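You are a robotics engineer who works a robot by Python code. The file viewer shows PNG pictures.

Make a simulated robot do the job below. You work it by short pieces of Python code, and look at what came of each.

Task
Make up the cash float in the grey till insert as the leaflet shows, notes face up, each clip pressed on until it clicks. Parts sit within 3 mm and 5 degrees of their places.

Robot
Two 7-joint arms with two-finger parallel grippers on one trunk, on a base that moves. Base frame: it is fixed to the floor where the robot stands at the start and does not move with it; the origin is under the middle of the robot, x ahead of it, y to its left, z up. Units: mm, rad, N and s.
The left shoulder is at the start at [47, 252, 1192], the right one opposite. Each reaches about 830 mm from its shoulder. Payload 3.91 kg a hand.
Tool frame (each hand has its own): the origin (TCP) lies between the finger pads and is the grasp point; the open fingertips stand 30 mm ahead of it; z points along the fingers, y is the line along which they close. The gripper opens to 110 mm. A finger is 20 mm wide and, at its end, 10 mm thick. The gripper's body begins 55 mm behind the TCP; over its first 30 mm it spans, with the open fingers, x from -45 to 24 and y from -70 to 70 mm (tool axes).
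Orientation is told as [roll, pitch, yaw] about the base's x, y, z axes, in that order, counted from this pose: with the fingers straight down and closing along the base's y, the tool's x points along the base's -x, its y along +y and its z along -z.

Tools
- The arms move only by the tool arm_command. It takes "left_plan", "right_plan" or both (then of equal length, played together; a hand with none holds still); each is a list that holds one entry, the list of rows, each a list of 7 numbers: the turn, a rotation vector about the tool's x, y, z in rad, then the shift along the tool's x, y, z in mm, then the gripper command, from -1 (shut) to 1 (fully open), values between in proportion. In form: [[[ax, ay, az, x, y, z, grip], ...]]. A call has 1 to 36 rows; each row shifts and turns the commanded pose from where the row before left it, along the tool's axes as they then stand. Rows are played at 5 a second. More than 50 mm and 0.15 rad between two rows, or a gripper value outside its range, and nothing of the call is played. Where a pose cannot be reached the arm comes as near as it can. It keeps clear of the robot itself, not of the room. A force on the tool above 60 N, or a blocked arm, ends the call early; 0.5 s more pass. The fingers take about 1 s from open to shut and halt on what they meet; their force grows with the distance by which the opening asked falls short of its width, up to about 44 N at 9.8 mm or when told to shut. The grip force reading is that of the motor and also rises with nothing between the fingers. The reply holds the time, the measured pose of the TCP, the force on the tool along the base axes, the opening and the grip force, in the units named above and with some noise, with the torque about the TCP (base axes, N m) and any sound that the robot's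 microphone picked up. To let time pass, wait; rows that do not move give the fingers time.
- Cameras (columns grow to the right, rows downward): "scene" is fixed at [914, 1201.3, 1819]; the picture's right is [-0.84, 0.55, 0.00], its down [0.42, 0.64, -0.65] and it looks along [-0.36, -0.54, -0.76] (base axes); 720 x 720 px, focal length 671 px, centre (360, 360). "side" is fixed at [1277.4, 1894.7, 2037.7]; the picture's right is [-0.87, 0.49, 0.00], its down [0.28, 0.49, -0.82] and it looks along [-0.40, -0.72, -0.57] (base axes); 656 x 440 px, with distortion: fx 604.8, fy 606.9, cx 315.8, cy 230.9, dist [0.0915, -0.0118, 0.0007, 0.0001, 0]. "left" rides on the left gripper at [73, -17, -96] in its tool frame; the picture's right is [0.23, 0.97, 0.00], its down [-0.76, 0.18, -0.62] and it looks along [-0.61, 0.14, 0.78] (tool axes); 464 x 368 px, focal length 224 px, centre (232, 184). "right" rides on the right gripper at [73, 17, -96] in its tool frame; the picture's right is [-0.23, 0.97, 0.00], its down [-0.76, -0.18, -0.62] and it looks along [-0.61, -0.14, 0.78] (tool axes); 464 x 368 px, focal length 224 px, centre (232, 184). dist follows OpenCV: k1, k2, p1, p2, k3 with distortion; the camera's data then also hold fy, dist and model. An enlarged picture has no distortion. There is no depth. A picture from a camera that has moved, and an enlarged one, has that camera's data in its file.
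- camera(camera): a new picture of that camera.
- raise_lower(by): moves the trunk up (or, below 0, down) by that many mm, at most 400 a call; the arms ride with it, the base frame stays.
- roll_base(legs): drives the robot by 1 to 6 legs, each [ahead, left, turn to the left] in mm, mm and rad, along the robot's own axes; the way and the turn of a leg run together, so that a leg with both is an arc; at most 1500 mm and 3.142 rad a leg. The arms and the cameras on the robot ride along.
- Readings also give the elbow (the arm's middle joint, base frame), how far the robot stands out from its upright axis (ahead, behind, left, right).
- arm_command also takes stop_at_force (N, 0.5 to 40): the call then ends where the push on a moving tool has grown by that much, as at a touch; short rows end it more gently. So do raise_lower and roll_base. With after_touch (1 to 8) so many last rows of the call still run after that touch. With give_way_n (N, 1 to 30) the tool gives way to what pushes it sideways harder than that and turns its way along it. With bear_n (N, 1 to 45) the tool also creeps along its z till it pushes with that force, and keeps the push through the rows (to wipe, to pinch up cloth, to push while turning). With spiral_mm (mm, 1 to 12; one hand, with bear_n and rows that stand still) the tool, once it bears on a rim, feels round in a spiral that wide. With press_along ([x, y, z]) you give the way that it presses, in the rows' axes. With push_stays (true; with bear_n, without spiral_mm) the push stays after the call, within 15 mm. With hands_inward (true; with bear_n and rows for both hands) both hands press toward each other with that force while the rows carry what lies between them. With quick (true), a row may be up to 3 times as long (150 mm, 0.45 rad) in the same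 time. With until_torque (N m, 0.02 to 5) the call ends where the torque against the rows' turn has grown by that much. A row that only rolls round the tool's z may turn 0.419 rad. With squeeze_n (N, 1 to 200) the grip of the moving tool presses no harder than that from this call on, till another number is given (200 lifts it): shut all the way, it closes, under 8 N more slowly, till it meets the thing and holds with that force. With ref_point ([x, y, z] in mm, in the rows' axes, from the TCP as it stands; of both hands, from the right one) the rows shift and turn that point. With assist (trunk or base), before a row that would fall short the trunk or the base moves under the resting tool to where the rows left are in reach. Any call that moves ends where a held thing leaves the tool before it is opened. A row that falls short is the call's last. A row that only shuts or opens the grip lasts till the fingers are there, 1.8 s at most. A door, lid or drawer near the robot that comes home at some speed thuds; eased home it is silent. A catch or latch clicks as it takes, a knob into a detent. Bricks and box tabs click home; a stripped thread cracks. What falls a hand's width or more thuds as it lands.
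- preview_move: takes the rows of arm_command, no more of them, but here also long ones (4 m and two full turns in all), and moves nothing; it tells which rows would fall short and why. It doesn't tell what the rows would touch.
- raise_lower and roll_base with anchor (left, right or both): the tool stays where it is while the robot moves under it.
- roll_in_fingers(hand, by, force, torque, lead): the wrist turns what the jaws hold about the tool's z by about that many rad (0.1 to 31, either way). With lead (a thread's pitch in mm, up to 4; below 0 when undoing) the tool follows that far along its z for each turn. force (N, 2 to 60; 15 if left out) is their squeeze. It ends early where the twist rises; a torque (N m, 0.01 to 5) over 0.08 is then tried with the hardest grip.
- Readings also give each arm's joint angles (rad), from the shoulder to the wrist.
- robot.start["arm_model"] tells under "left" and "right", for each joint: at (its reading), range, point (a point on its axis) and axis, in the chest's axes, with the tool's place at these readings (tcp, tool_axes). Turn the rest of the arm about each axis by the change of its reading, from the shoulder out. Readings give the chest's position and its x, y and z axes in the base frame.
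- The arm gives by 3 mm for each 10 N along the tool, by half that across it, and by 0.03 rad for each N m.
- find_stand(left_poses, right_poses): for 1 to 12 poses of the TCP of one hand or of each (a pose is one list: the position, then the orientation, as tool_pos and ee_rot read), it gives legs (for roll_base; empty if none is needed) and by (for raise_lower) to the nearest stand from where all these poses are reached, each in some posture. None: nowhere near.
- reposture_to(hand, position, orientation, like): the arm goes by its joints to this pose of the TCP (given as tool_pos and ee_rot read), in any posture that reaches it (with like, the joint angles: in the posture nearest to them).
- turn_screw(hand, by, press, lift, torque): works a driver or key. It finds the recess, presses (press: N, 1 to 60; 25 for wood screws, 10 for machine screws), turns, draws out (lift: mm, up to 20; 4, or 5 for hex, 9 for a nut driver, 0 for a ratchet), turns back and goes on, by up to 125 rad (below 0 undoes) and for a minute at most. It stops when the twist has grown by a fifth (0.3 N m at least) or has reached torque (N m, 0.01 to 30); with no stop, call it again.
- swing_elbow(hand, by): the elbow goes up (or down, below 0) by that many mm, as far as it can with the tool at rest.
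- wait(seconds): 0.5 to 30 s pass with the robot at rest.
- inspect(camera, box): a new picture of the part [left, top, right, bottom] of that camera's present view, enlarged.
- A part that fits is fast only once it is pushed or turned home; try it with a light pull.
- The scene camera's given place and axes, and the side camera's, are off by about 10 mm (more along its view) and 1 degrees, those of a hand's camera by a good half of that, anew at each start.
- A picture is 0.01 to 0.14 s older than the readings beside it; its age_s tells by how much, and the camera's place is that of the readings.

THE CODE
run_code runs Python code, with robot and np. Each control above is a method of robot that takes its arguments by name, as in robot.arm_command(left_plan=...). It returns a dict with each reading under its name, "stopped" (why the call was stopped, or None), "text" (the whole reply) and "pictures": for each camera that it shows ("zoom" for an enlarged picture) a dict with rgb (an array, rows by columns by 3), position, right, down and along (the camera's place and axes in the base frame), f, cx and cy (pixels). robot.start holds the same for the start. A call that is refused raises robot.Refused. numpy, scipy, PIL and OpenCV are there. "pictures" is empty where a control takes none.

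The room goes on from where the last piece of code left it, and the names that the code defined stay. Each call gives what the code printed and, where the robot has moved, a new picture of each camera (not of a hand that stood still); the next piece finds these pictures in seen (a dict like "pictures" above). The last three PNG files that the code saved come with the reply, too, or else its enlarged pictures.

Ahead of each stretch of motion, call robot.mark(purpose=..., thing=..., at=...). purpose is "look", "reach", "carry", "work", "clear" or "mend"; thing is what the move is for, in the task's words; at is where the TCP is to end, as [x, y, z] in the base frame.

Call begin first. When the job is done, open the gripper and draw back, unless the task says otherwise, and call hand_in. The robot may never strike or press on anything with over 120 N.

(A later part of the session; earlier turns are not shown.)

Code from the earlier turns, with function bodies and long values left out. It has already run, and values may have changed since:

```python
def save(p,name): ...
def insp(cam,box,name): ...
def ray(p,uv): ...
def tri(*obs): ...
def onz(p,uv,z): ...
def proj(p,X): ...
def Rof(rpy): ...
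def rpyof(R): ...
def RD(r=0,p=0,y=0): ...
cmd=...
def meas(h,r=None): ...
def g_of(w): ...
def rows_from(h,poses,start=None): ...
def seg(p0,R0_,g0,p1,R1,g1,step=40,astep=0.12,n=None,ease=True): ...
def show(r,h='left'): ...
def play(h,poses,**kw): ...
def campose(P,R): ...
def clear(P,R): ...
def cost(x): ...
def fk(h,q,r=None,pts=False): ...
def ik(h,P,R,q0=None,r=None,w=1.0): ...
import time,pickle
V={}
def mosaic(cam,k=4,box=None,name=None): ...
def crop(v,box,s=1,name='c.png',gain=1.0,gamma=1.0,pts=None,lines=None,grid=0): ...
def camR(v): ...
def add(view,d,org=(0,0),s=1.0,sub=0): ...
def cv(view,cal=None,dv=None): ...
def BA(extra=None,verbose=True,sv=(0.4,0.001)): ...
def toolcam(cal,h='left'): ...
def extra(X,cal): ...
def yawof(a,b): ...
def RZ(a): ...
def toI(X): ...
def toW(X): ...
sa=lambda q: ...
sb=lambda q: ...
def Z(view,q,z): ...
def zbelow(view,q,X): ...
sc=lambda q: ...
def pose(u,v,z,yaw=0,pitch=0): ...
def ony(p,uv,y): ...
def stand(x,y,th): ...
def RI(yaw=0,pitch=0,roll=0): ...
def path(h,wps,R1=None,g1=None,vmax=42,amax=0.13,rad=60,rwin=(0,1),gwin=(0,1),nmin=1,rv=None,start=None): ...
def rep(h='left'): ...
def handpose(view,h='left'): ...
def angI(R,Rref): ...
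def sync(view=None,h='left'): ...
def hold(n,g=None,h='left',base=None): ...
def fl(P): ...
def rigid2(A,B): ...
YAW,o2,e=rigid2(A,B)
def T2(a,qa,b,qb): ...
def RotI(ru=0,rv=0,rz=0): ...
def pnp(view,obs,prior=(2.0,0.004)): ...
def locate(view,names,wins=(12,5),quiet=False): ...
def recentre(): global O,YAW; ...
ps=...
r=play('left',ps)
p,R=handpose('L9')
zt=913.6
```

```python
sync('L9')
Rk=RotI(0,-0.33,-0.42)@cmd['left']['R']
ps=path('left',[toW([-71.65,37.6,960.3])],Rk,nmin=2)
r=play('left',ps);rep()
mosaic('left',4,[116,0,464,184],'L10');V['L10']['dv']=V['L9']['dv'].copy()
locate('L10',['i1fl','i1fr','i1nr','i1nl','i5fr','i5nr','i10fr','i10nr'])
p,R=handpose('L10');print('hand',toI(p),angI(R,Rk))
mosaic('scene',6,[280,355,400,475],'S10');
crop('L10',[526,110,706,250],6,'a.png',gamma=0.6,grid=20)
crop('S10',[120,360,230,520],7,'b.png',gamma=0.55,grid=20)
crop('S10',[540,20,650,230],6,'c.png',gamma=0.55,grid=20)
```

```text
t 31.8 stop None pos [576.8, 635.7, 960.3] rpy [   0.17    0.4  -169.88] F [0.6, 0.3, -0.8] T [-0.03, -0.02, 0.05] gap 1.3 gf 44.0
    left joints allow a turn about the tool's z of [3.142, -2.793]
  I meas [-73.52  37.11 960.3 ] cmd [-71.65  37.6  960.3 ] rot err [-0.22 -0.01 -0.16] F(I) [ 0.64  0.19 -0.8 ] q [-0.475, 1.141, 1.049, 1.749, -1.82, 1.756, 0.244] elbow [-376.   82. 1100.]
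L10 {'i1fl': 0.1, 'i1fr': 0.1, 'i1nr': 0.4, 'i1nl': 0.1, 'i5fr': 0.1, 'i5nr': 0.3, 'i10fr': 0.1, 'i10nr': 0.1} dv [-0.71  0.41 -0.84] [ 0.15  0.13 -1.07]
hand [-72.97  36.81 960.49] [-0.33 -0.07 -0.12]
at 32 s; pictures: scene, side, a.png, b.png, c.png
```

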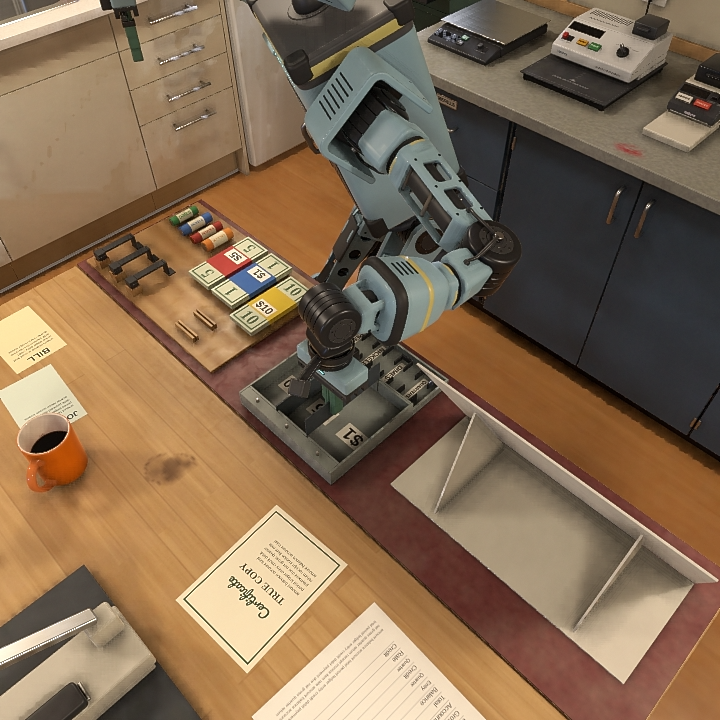

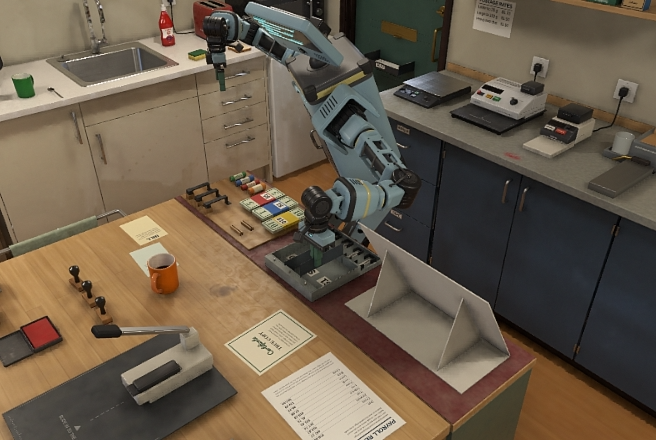

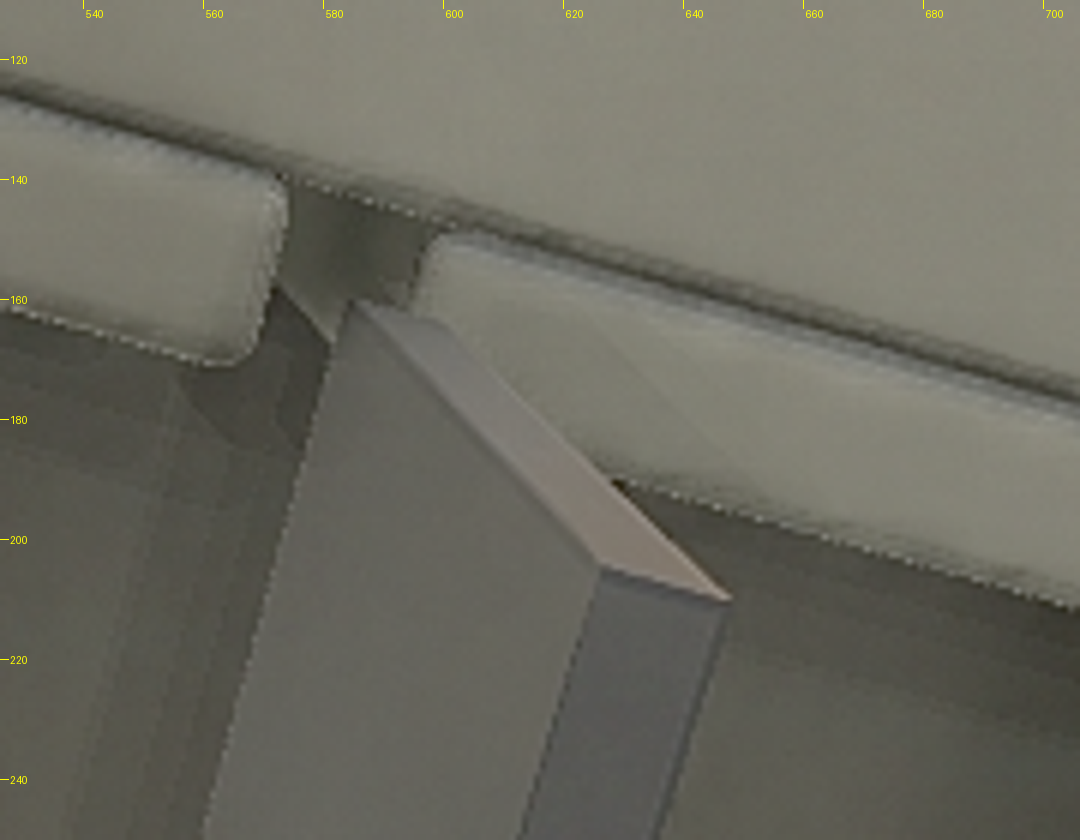

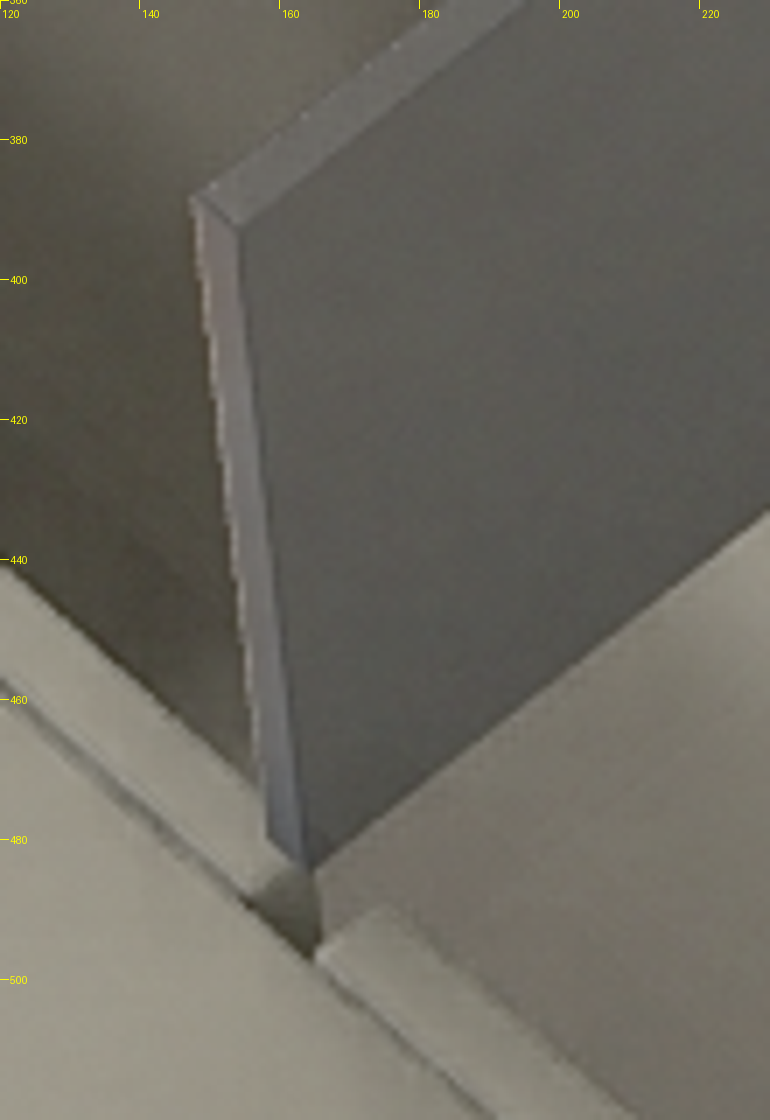

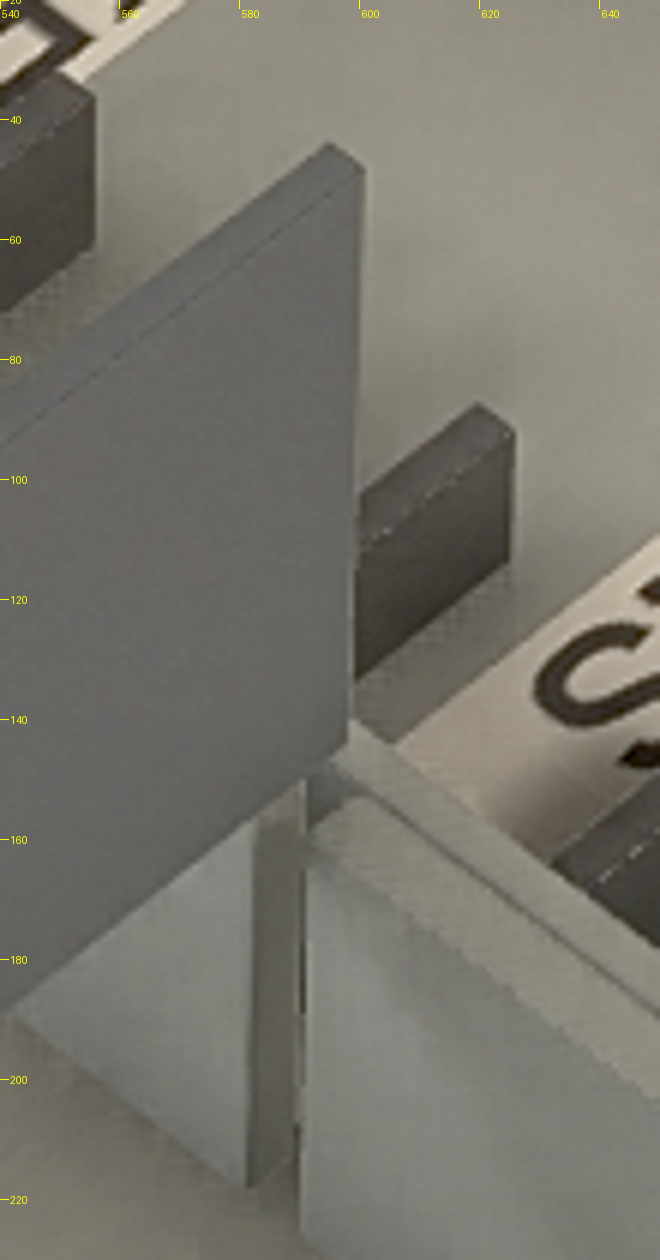

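```python
sync('L10')
ps=[(toW([-71.7,37.85,959.8]),RotI(0,0,0.08)@cmd['left']['R'],-1)]
r=play('left',ps);rep()
mosaic('left',4,[116,0,464,184],'L11');V['L11']['dv']=V['L9']['dv'].copy()
locate('L11',['i1fl','i1fr','i1nr','i1nl','i5fr','i5nr','i10fr','i10nr'])
p,R=handpose('L11');print('hand',toI(p),angI(R,Rk))
mosaic('scene',6,[280,355,400,475],'S11');
crop('L11',[526,110,706,250],6,'a.png',gamma=0.6,grid=20)
crop('S11',[120,360,230,520],7,'b.png',gamma=0.55,grid=20)
crop('S11',[540,20,650,230],6,'c.png',gamma=0.55,grid=20)
```

```text
t 32.3 stop None pos [577.5, 635.0, 960.5] rpy [   0.23    0.4  -169.71] F [-0.2, 0.6, 0.0] T [-0.01, 0.02, -0.01] gap 1.3 gf 44.3
    left joints allow a turn about the tool's z of [3.142, -2.793]
  I meas [-72.96  36.29 960.5 ] cmd [-71.7   37.85 959.8 ] rot err [0.05 0.07 0.05] F(I) [-0.09  0.63  0.  ] q [-0.473, 1.145, 1.047, 1.74, -1.819, 1.754, 0.241] elbow [-378.   83. 1099.]
L11 {'i1fl': 0.1, 'i1fr': 0.1, 'i1nr': 0.2, 'i1nl': 0.1, 'i5fr': 0.3, 'i5nr': 0.2, 'i10fr': 0.1, 'i10nr': 0.1} dv [ 0.52  0.32 -0.41] [ 0.59 -0.2  -0.79]
hand [-71.86  38.02 960.11] [-0.35 -0.08 -0.06]
at 32 s; pictures: scene, side, a.png, b.png, c.png
```

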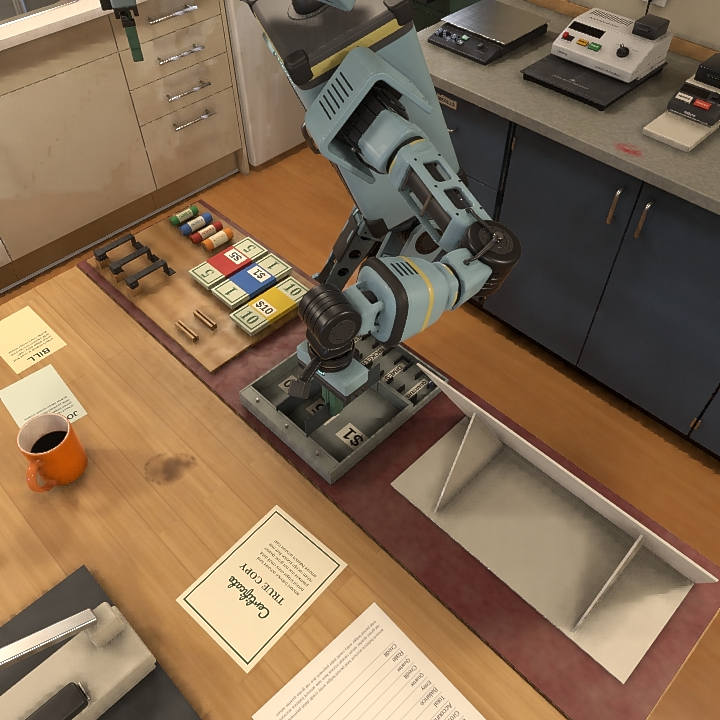

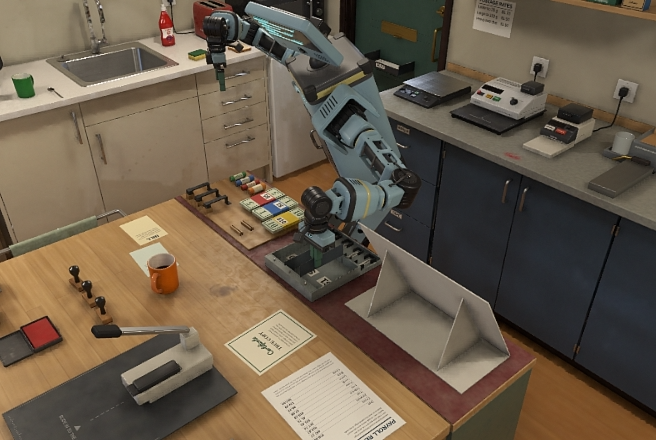

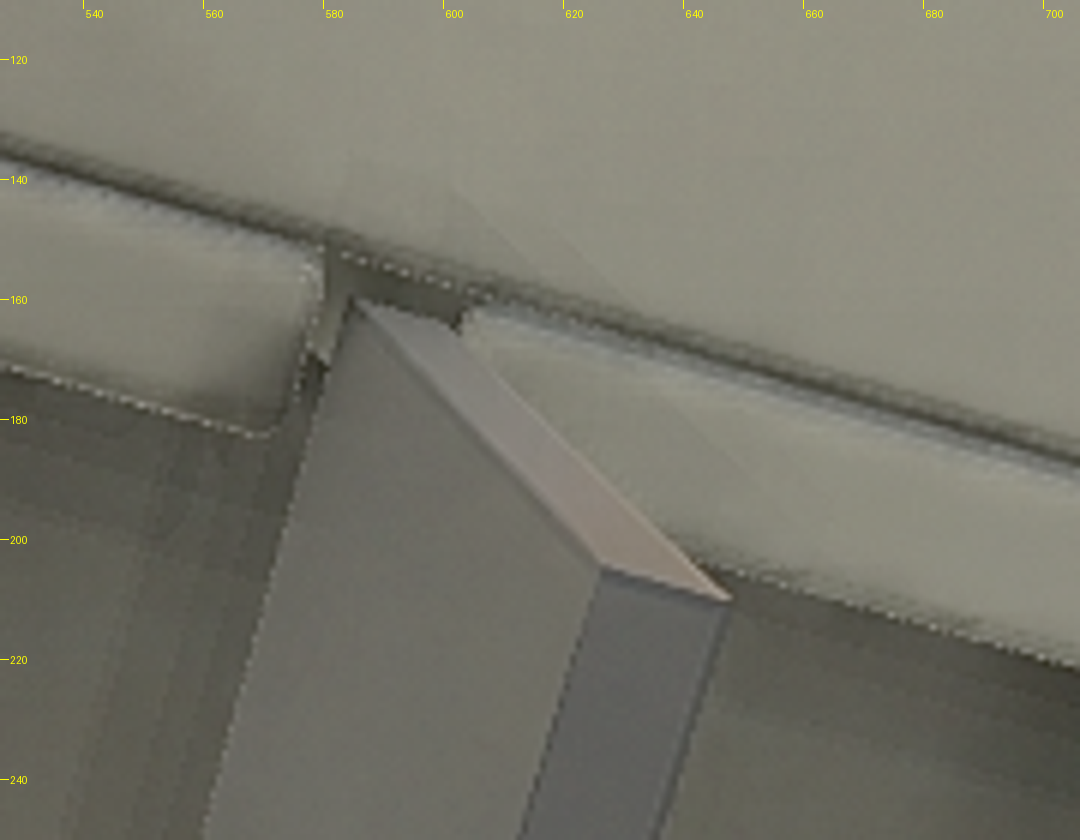

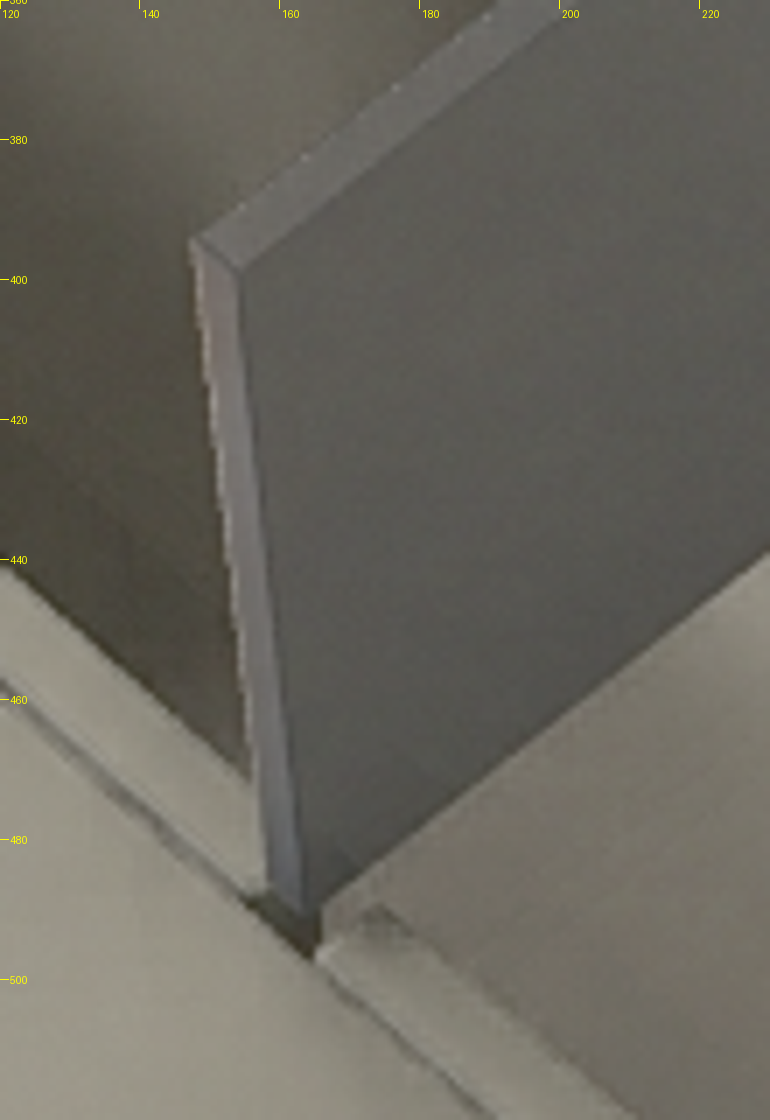

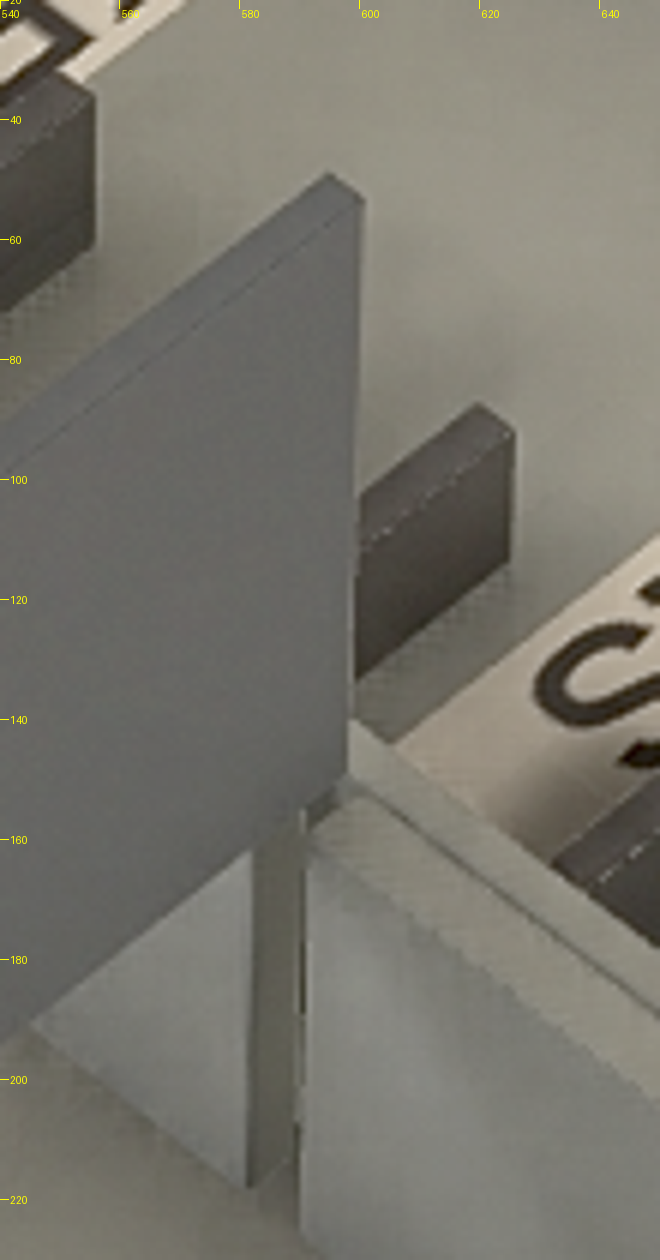

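```python
print(Z('S11',(598.3,148.8),914.5),Z('S11',(163.5,491),914.8))
sync('L11')
ps=[(toW([-71.55,37.95,z]),cmd['left']['R'],-1) for z in(959.3,957.5,954,949,944,939,934,930,927.5,926,924.5)]
r=play('left',ps,stop_at_force=6);rep()
mosaic('left',4,[116,0,464,184],'L12');V['L12']['dv']=V['L9']['dv'].copy()
locate('L12',['i1fl','i1fr','i1nr','i1nl','i5fr','i5nr','i10fr','i10nr'])
p,R=handpose('L12');print('hand',toI(p),angI(R,Rk))
```

```text
[-179.72   38.72  914.5 ] [-10.88  38.52 914.8 ]
t 35.1 stop stopped in row 11 (left hand): the force on the tool changed by as much as was asked; the commanded pose now lies on the row's line, as far along as the tool got pos [579.4, 635.6, 929.2] rpy [   0.11    0.4  -169.71] F [0.0, 0.1, 1.3] T [0.02, -0.03, 0.04] gap 1.3 gf 44.3
    left joints allow a turn about the tool's z of [3.142, -2.793]
    stopped in row 11 (left hand) the force on the tool changed by as much as was asked; the commanded pose now lies on the row's line, as far along as the tool got
  I meas [-70.98  36.54 929.2 ] cmd [-71.55  37.95 924.5 ] rot err [0.19 0.08 0.07] F(I) [0.02 0.1  1.3 ] q [-0.492, 1.138, 0.962, 1.723, -1.834, 1.653, 0.241] elbow [-377.   81. 1099.]
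L12 {'i1fl': 0.1, 'i1fr': 0.3, 'i1nr': 2.9, 'i1nl': 0.4, 'i5fr': 0.2, 'i5nr': 0.2, 'i10fr': 0.1} dv [ 0.21 -0.15  1.31] [0.46 0.16 0.49]
hand [-71.25  37.41 928.02] [-0.28 -0.03 -0.07]
at 35 s; pictures: scene, left, side, L12.png
```

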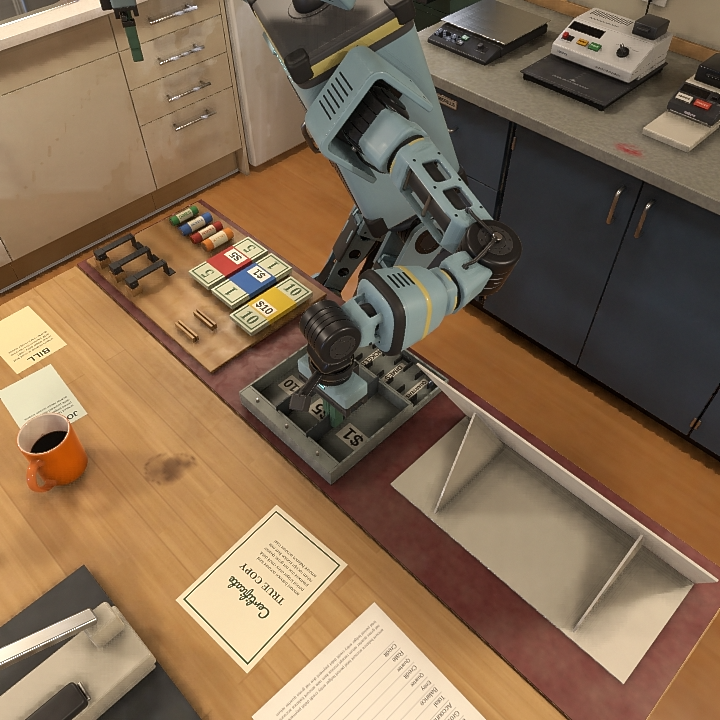

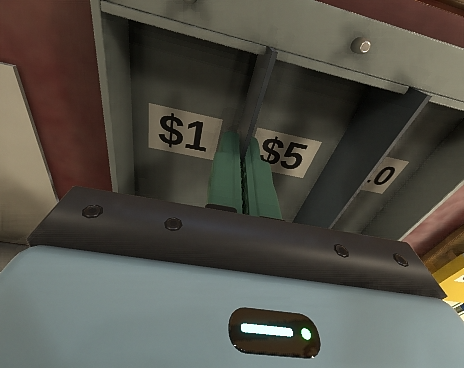

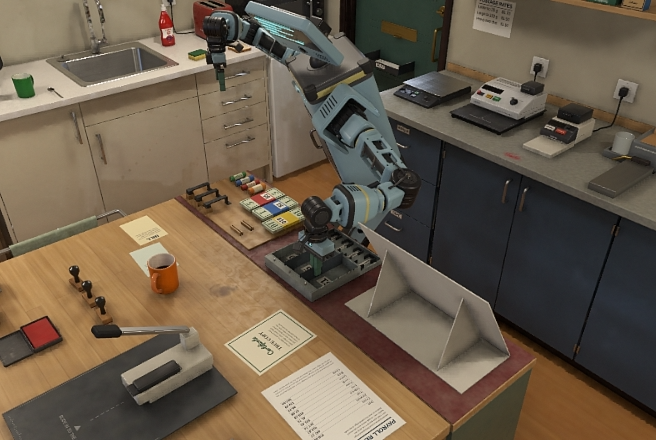

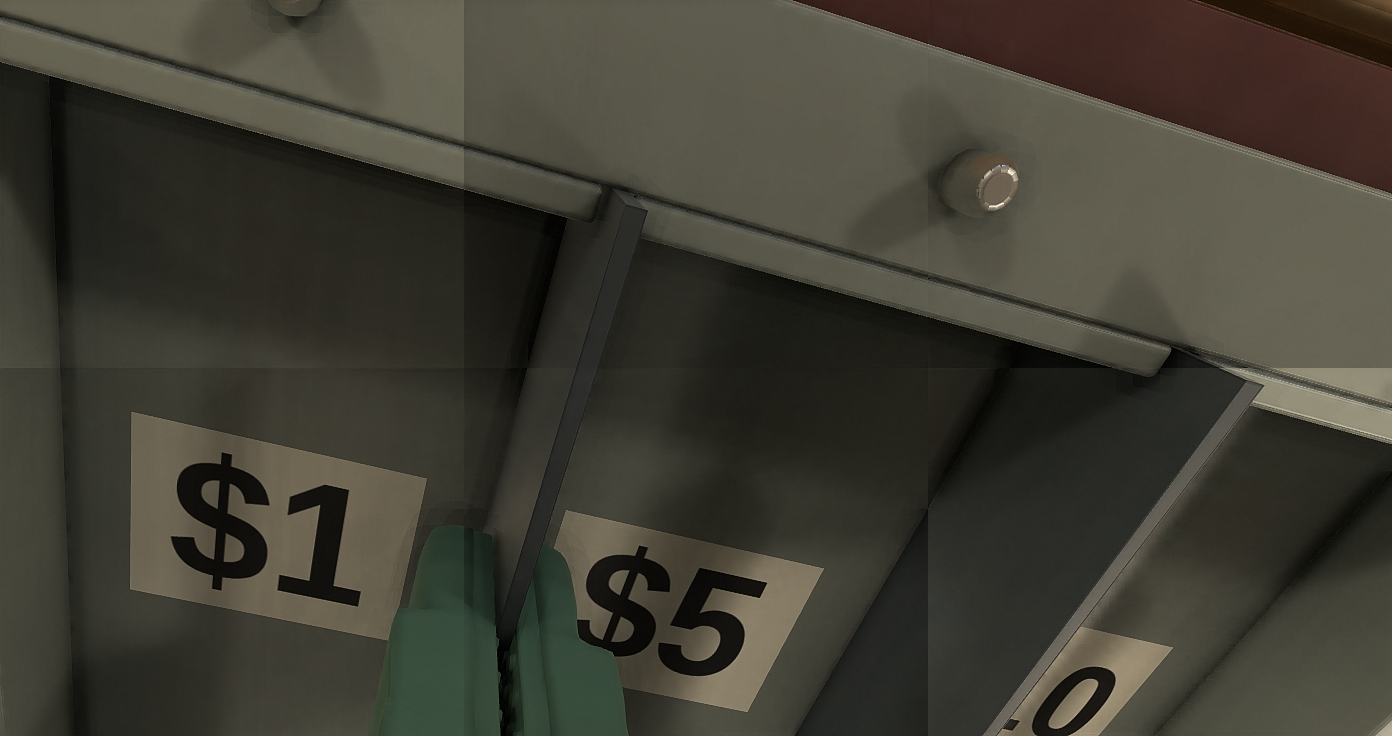

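```python
sync('L12')
def prev(poses,h='left'):
    t=robot.preview_move(**{h+'_plan':[rows_from(h,poses)]})['text'];print(len(poses),t);return t
TH=18.5
g=g_of(74)
test=[(toW([-71.3,37.4,975]),RI(180),g),(toW([-108,-247.6,975]),RI(180),g),(toW([-108,-247.6,929.5]),RI(180),g),(toW([-108,-247.6,990]),RI(180),g),
 (toW([-115,-190,1000]),RI(120),g),(toW([-125,-130,1010]),RI(60),g),(toW([-150,-75,1010]),RI(0,TH/2),g),(toW([-150,-75,959]),RI(0,TH),g),(toW([-150,-75,990]),RI(0,TH),g),
 (toW([-130,-180,990]),RI(60),g),(toW([-125,-260,990]),RI(120),g),(toW([-126,-331,960]),RI(180),g),(toW([-126,-331,929]),RI(180),g),(toW([-126,-331,1000]),RI(180),g),(toW([-45,75,1010]),RI(180,TH/2),g),(toW([-40,75,959]),RI(180,TH),g)]
prev(test)
print(RZ(YAW).T@RI(0,TH)[:,2],RZ(YAW).T@RI(180,TH)[:,2])
```

```text
16 every row is in reach
[-0.32 -0.   -0.95] [ 0.32 -0.   -0.95]
at 35 s; pictures: scene, side
```

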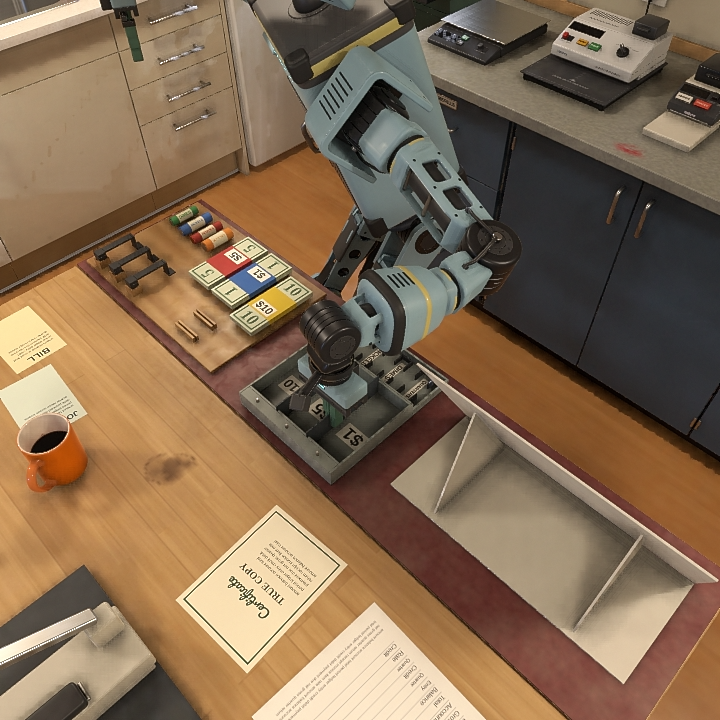

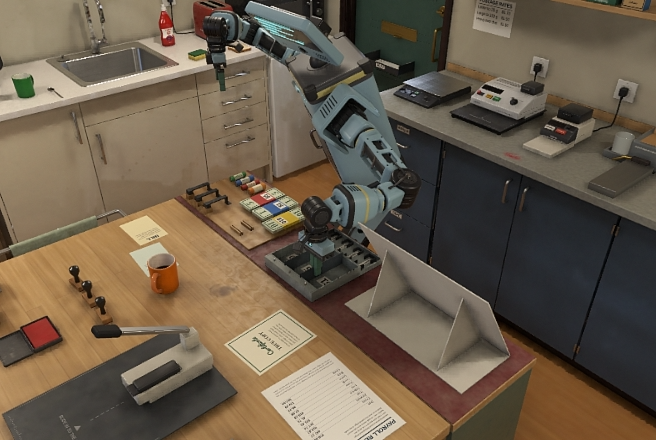

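```python
robot.mark(purpose='clear',thing='second divider',at=fl(toW([-71.3,37.4,975])))
r=play('left',hold(1,g_of(26)))
robot.mark(purpose='reach',thing='$10 notes',at=fl(toW([-108,-247.7,929.5])))
ps=path('left',[toW([-71.3,37.4,992]),toW([-108,-247.7,985]),toW([-108,-247.7,955])],RI(180),g_of(74),rad=[30,28],gwin=(0.2,0.7),vmax=42)
r=play('left',ps);rep()
mosaic('left',4,[0,0,464,276],'L13');
```

```text
t 35.6 stop None pos [578.7, 635.3, 928.1] rpy [   0.23    0.4  -169.71] F [-0.4, 0.2, 0.0] T [-0.03, -0.01, 0.0] gap 26.4 gf 0.1
    left joints allow a turn about the tool's z of [3.142, -2.793]
t 38.2 stop None pos [593.6, 348.7, 954.4] rpy [   0.06   -0.17 -169.6 ] F [-0.1, -0.1, 0.0] T [0.01, 0.01, 0.02] gap 73.5 gf 0.1
    left joints allow a turn about the tool's z of [4.189, -1.745]
  I meas [-108.47 -248.25  954.4 ] cmd [-108.  -247.7  955. ] rot err [-0.06  0.17  0.07] F(I) [-0.12 -0.08  0.  ] q [-0.511, 1.758, 0.688, 2.236, -1.604, 1.333, 1.248] elbow [-233.   25. 1219.]
at 38 s; pictures: scene, left, side, L13.png
```

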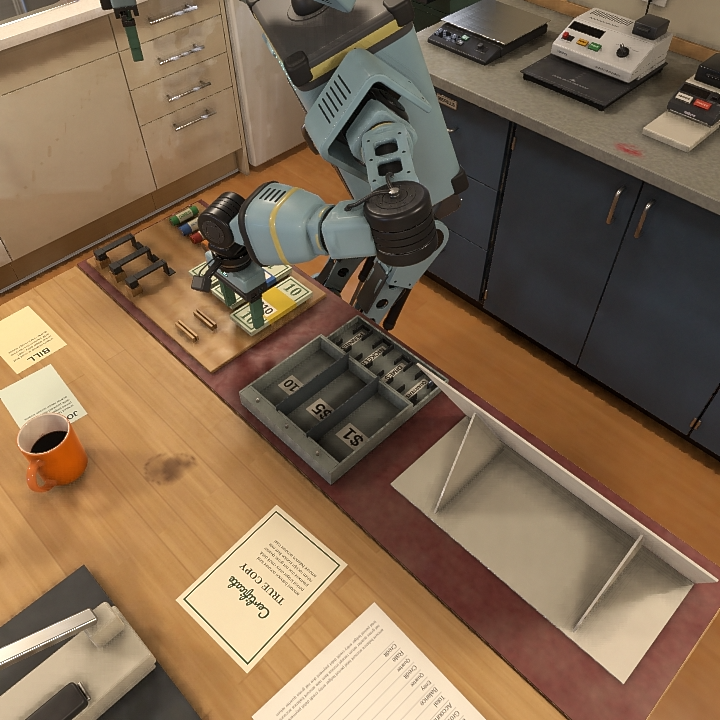

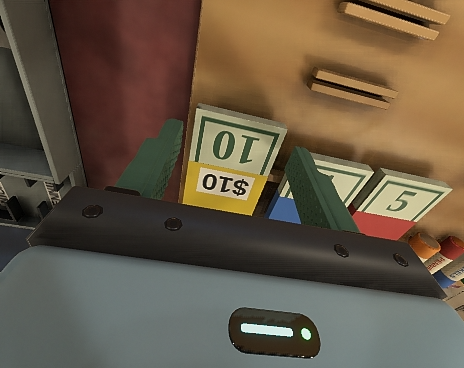

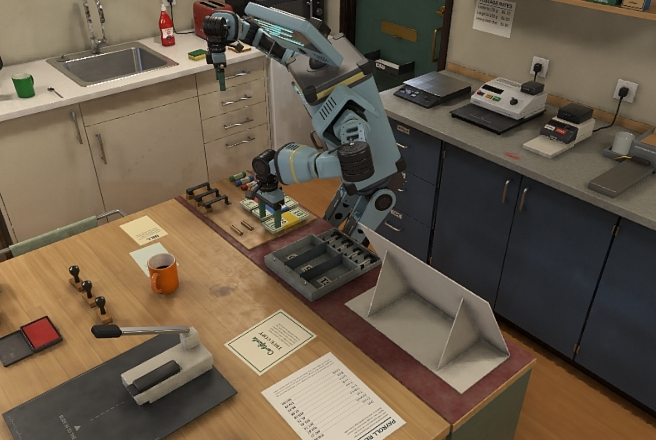

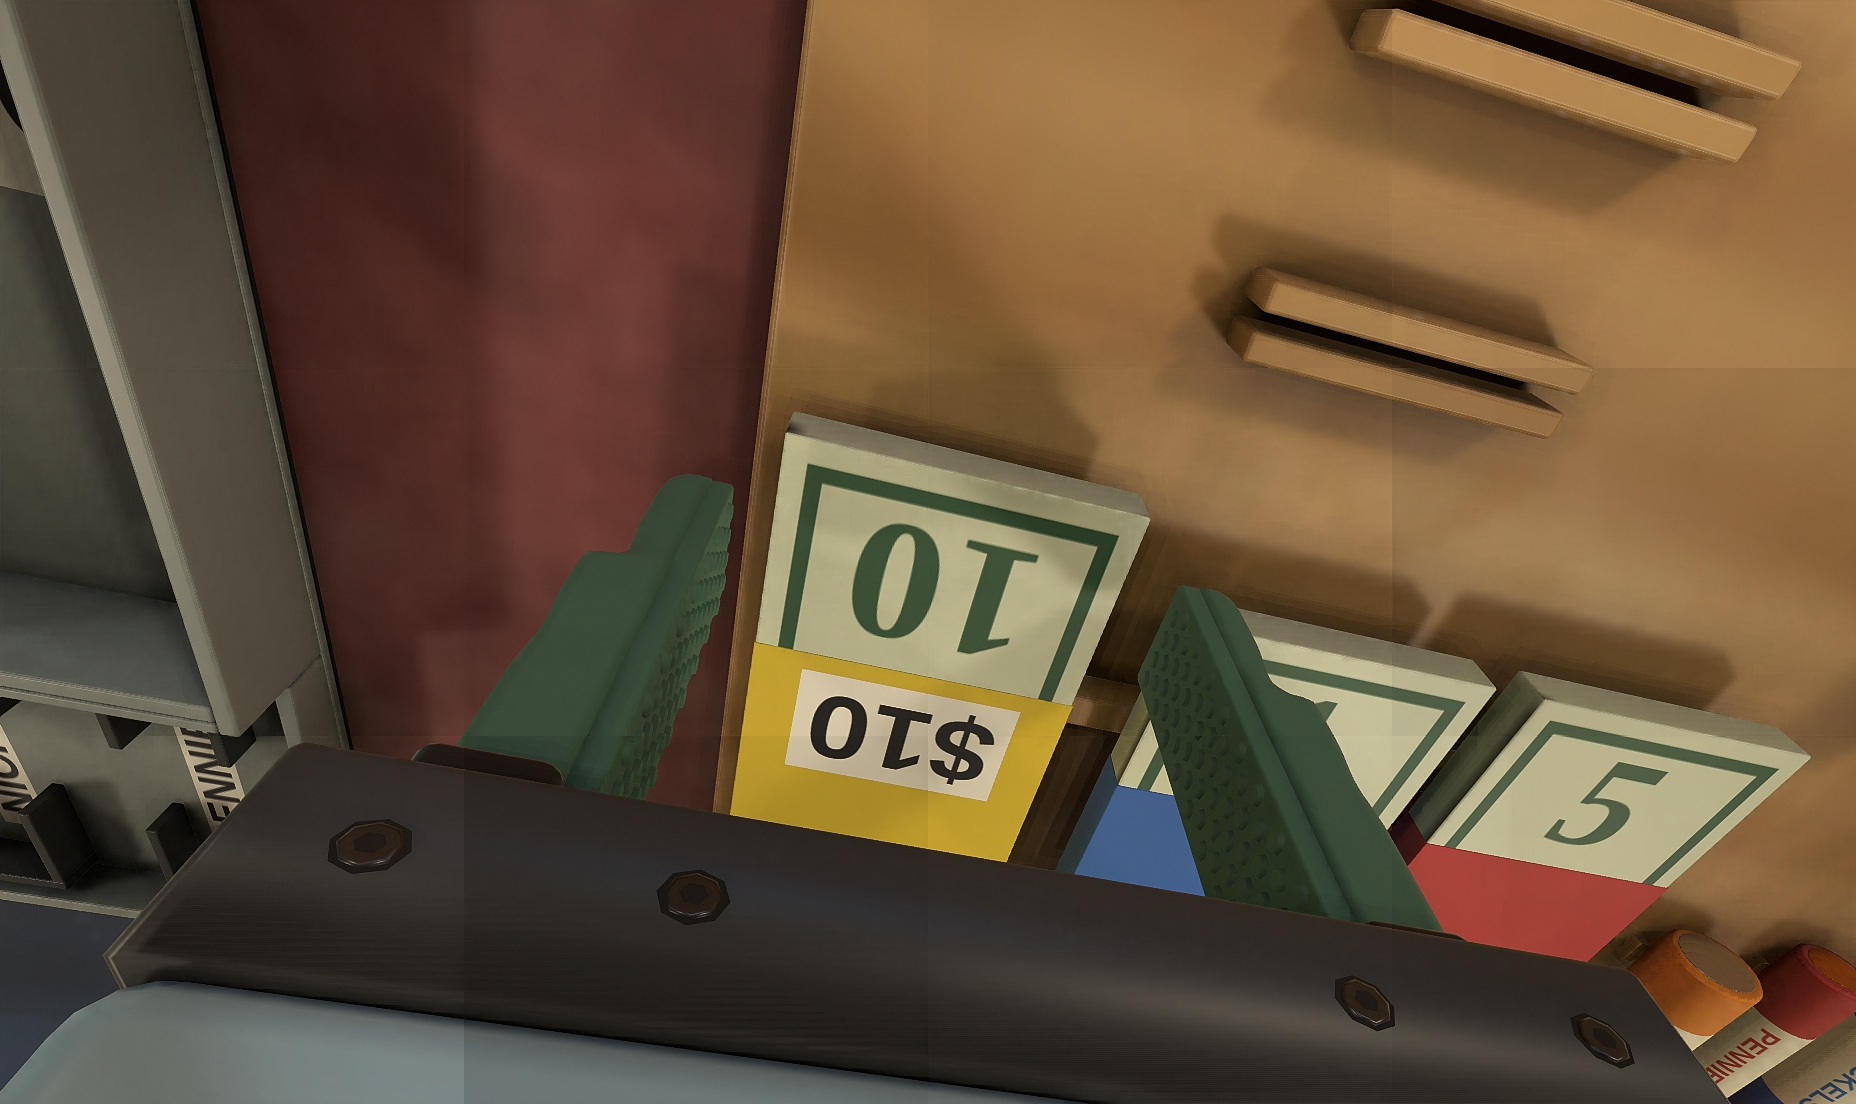

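```python
add('L13',dict(l10fl=(802,669),l10fr=(1020,712),l10nr=(987,801),l10nl=(785,764)),sub=5)
add('L13',dict(b10fl=(785,433),b10fr=(1150,518),b1fr=(1496,689),b5fl=(1545,700),b5fr=(1811,757),nnr=(232,737)))
add('L9',dict(i1fl=(649,334),i1fr=(901,397),i1nr=(867,547),i1nl=(641,496),i5fr=(1244,483),i5nr=(1180,617),i10fr=(1552,560),i10nr=(1461,680)),sub=5)
add('L9',dict(pin5=(1358,132),pin10=(1824,280)))
t=time.time();PT,SD=BA(extra,sv=(0.9,0.0015));recentre();print(time.time()-t)
for n in PT:
    if n[0] in 'bpn' or n=='i5fl' or n[:3]=='l10': print(n,toI(PT[n]))
p,R=handpose('L13');print('hand',toI(p),angI(R,RI(180)))
```

```text
left [-3.18  4.97 -5.51] [ 0.05 -0.18 -0.38] sd [0.29 0.3  0.41] [0.08 0.08 0.07]
right [-3.04 -2.45 -4.59] [-0.24  0.19 -0.43] sd [0.4  0.42 0.45] [0.13 0.12 0.1 ]
scene [ 7.7   3.36 -5.96] [0.22 0.48 1.28] sd [1.97 1.53 1.62] [0.07 0.09 0.07]
L0 rms 1.31 dv [ 0.43  0.35 -0.17] [2.24 1.2  0.67] [('nnr', 2.3), ('b1nl', 3.4), ('tnl', 2.6)]
L13 rms 0.52 dv [ 0.53 -1.5  -0.26] [ 0.45  0.42 -0.64] []
L1b rms 0.9 dv [-0.79 -1.1  -1.24] [ 0.16 -2.51  0.32] [('i5fr', 2.2)]
L3 rms 0.76 dv [1.28 0.4  0.94] [ 0.87  0.18 -3.47] []
L4 rms 0.84 dv [-0.18 -0.46 -0.08] [-0.94  1.2   1.75] []
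L5 rms 0.81 dv [-0.4   0.25 -1.16] [-0.54 -0.57 -0.04] [('pin5', 2.5)]
L7 rms 0.27 dv [ 0.18 -0.06 -0.37] [-0.96  0.65  0.13] []
L8 rms 0.78 dv [ 0.91 -0.74 -1.  ] [-1.24 -0.59 -0.2 ] []
L9 rms 1.01 dv [-0.15 -0.06  0.42] [1.89 0.47 0.23] [('pin5', 3.0)]
R0 rms 1.09 dv [ 0.74 -0.02 -0.11] [-0.2  -0.03 -1.09] [('l1fr', 3.0), ('d2l', 2.3)]
R2 rms 0.75 dv [ 0.74  0.29 -0.69] [0.13 0.72 1.53] []
S0 rms 0.97 dv [ 0.  0. -0.] [0. 0. 0.] [('l10fr', 2.2), ('l5nl', 2.6), ('b1nl', 2.2)]
frame 10.314002193841873 [655.59 612.2    0.  ] 0.19830951017051746
4.5711164474487305
i5fl [-61.02  24.94 882.23]
pin10 [ -0.12 -75.06 921.44]
pin5 [ -0.43  -0.22 921.24]
pin1 [ -0.35  74.98 921.36]
nnr [-182.55 -114.    913.66]
nnl [-182.3   115.22  913.75]
nfl [  8.45 115.71 913.79]
nfr [   9.62 -114.34  913.69]
l10nr [-167.94 -270.83  907.49]
l10nl [-167.79 -225.05  907.51]
l10fl [-141.87 -225.11  907.51]
l10fr [-142.14 -270.86  907.46]
b10nr [-250.22 -280.28  906.6 ]
b10nl [-250.37 -214.52  906.91]
b10fl [ -95.34 -215.25  907.27]
b10fr [ -95.48 -280.61  906.71]
b1nr [-268.95 -363.85  906.35]
b1nl [-269.1  -298.2   906.92]
b1fl [-114.1  -298.11  906.62]
b1fr [-113.84 -363.62  906.75]
b5nr [-268.94 -440.21  906.68]
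b5nl [-268.72 -375.    906.25]
b5fl [-113.99 -374.86  906.81]
b5fr [-113.79 -440.29  906.86]
hand [-108.73 -246.87  953.01] [-0.07  0.25  0.09]
at 38 s; pictures: none, as the robot has not moved
```

```python
sync('L13')
ps=path('left',[toW([-108,-247.9,929.3])],RI(179.85),vmax=13,rwin=(0,.5))
r=play('left',ps+hold(1,base=ps[-1]))
r=play('left',hold(1,-1),squeeze_n=32);rep()
mosaic('left',4,[116,92,464,276],'L14');
```

```text
t 39.1 stop None pos [593.3, 347.5, 929.8] rpy [  -0.17    0.23 -169.71] F [-0.2, 0.0, 0.3] T [0.0, 0.04, -0.02] gap 73.5 gf 0.0
    left joints allow a turn about the tool's z of [4.189, -1.745]
t 39.6 stop None pos [593.4, 347.5, 929.8] rpy [  -0.17    0.23 -169.6 ] F [-0.1, 0.5, 0.4] T [0.03, -0.01, -0.01] gap 65.3 gf 24.4
    left joints allow a turn about the tool's z of [4.189, -1.745]
  I meas [-108.58 -249.29  929.8 ] cmd [-108.  -247.9  929.3] rot err [ 0.17 -0.23  0.24] F(I) [-0.01  0.51  0.4 ] q [-0.559, 1.813, 0.607, 2.21, -1.658, 1.22, 1.272] elbow [-221.   15. 1230.]
at 40 s; pictures: scene, left, side, L14.png
```

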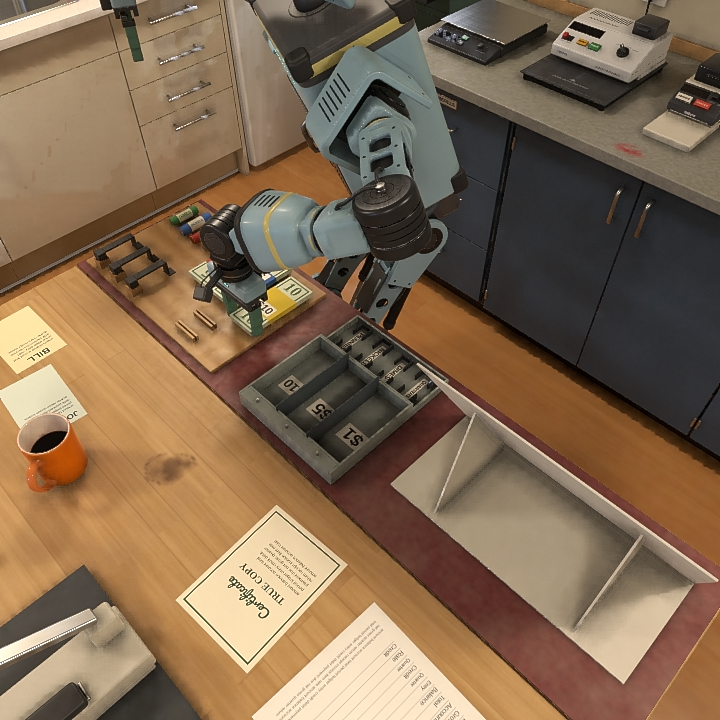

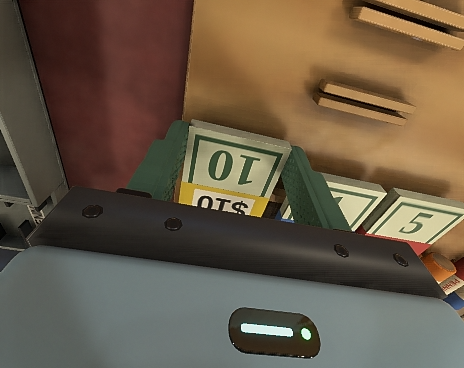

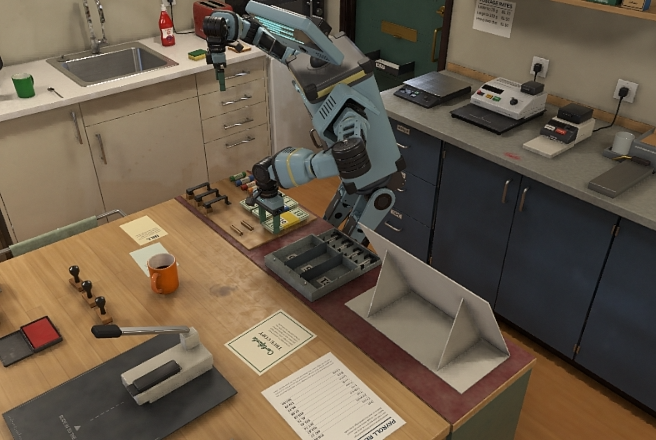

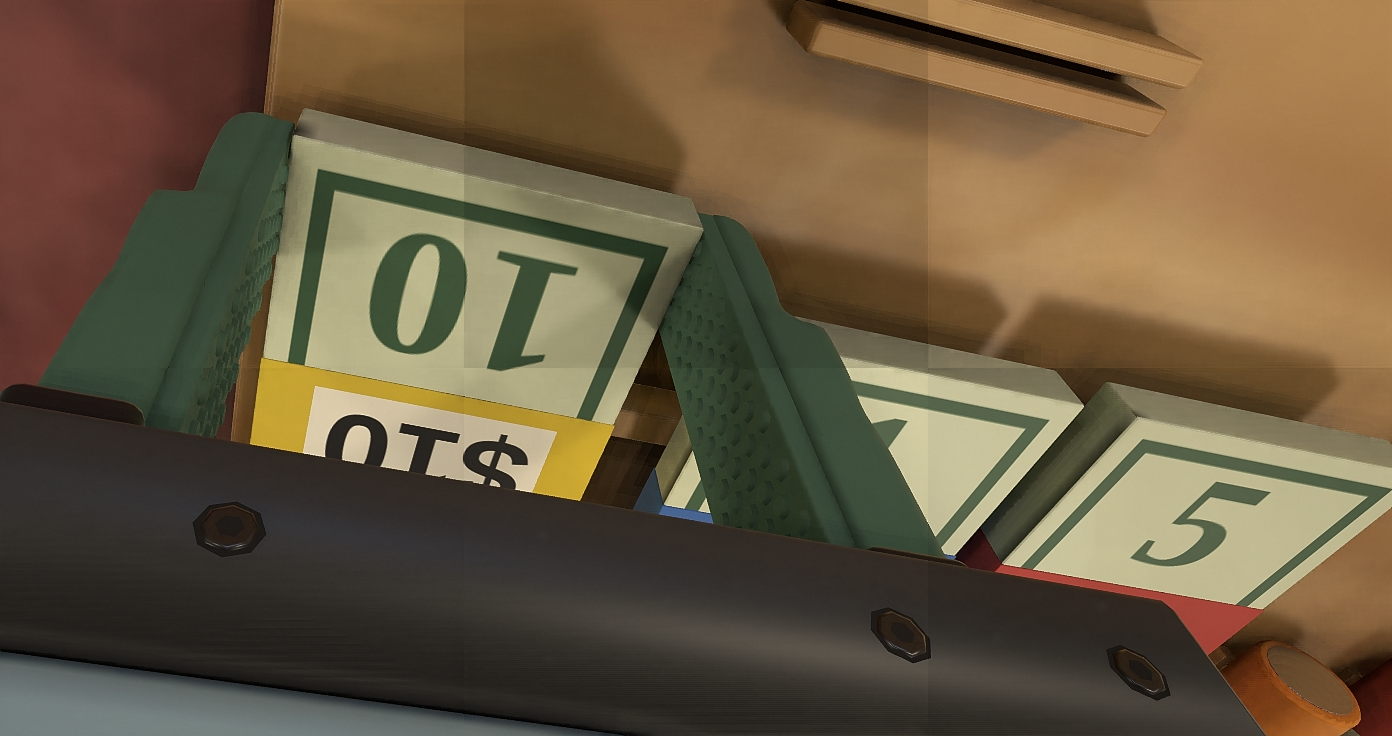

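```python
e=pnp('L14',[(PT[n],np.array(q)+.5) for n,q in dict(b10fl=(293,135),b10fr=(703,229),l10fl=(315,386),l10fr=(556,432),b1fr=(1084,406),b5fl=(1136,417)).items()]);print(e)
p,R=handpose('L14');print('hand',toI(p),angI(R,RI(180)));sync('L14')
for n in('b10fl','b10fr','b10nl','b10nr','l10fl','l10fr'): print(n,R.T@(PT[n]-p))
robot.mark(purpose='carry',thing='$10 notes',at=fl(toW([-152,-75,959])))
ps=path('left',[cmd['left']['p']+[0,0,40]],vmax=14)
r=play('left',ps);rep()
mosaic('left',4,[116,92,464,276],'L15');mosaic('scene',6,[210,240,330,360],'S15');
```

```text
[1.43 2.15 0.33 1.6  0.35 0.88]
hand [-106.83 -247.76  928.98] [-0.15 -0.53  0.18]
b10fl [ 11.39 -32.53  21.73]
b10fr [11.04 32.83 22.46]
b10nl [-143.64  -33.74   20.65]
b10nr [-143.69   32.02   21.13]
l10fl [-35.16 -22.82  21.08]
l10fr [-35.58  22.94  21.25]
t 40.7 stop None pos [593.1, 348.2, 971.9] rpy [  -0.11    0.4  -169.65] F [-0.3, -0.4, -1.3] T [-0.01, -0.08, -0.05] gap 65.3 gf 26.3
    left joints allow a turn about the tool's z of [4.189, -1.745]
  I meas [-108.75 -248.55  971.9 ] cmd [-106.83 -247.76  968.98] rot err [ 0.26  0.13 -0.14] F(I) [-0.37 -0.34 -1.3 ] q [-0.44, 1.775, 0.642, 2.236, -1.574, 1.347, 1.248] elbow [-232.   27. 1230.]
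at 41 s; pictures: scene, left, side, L15.png, S15.png
```

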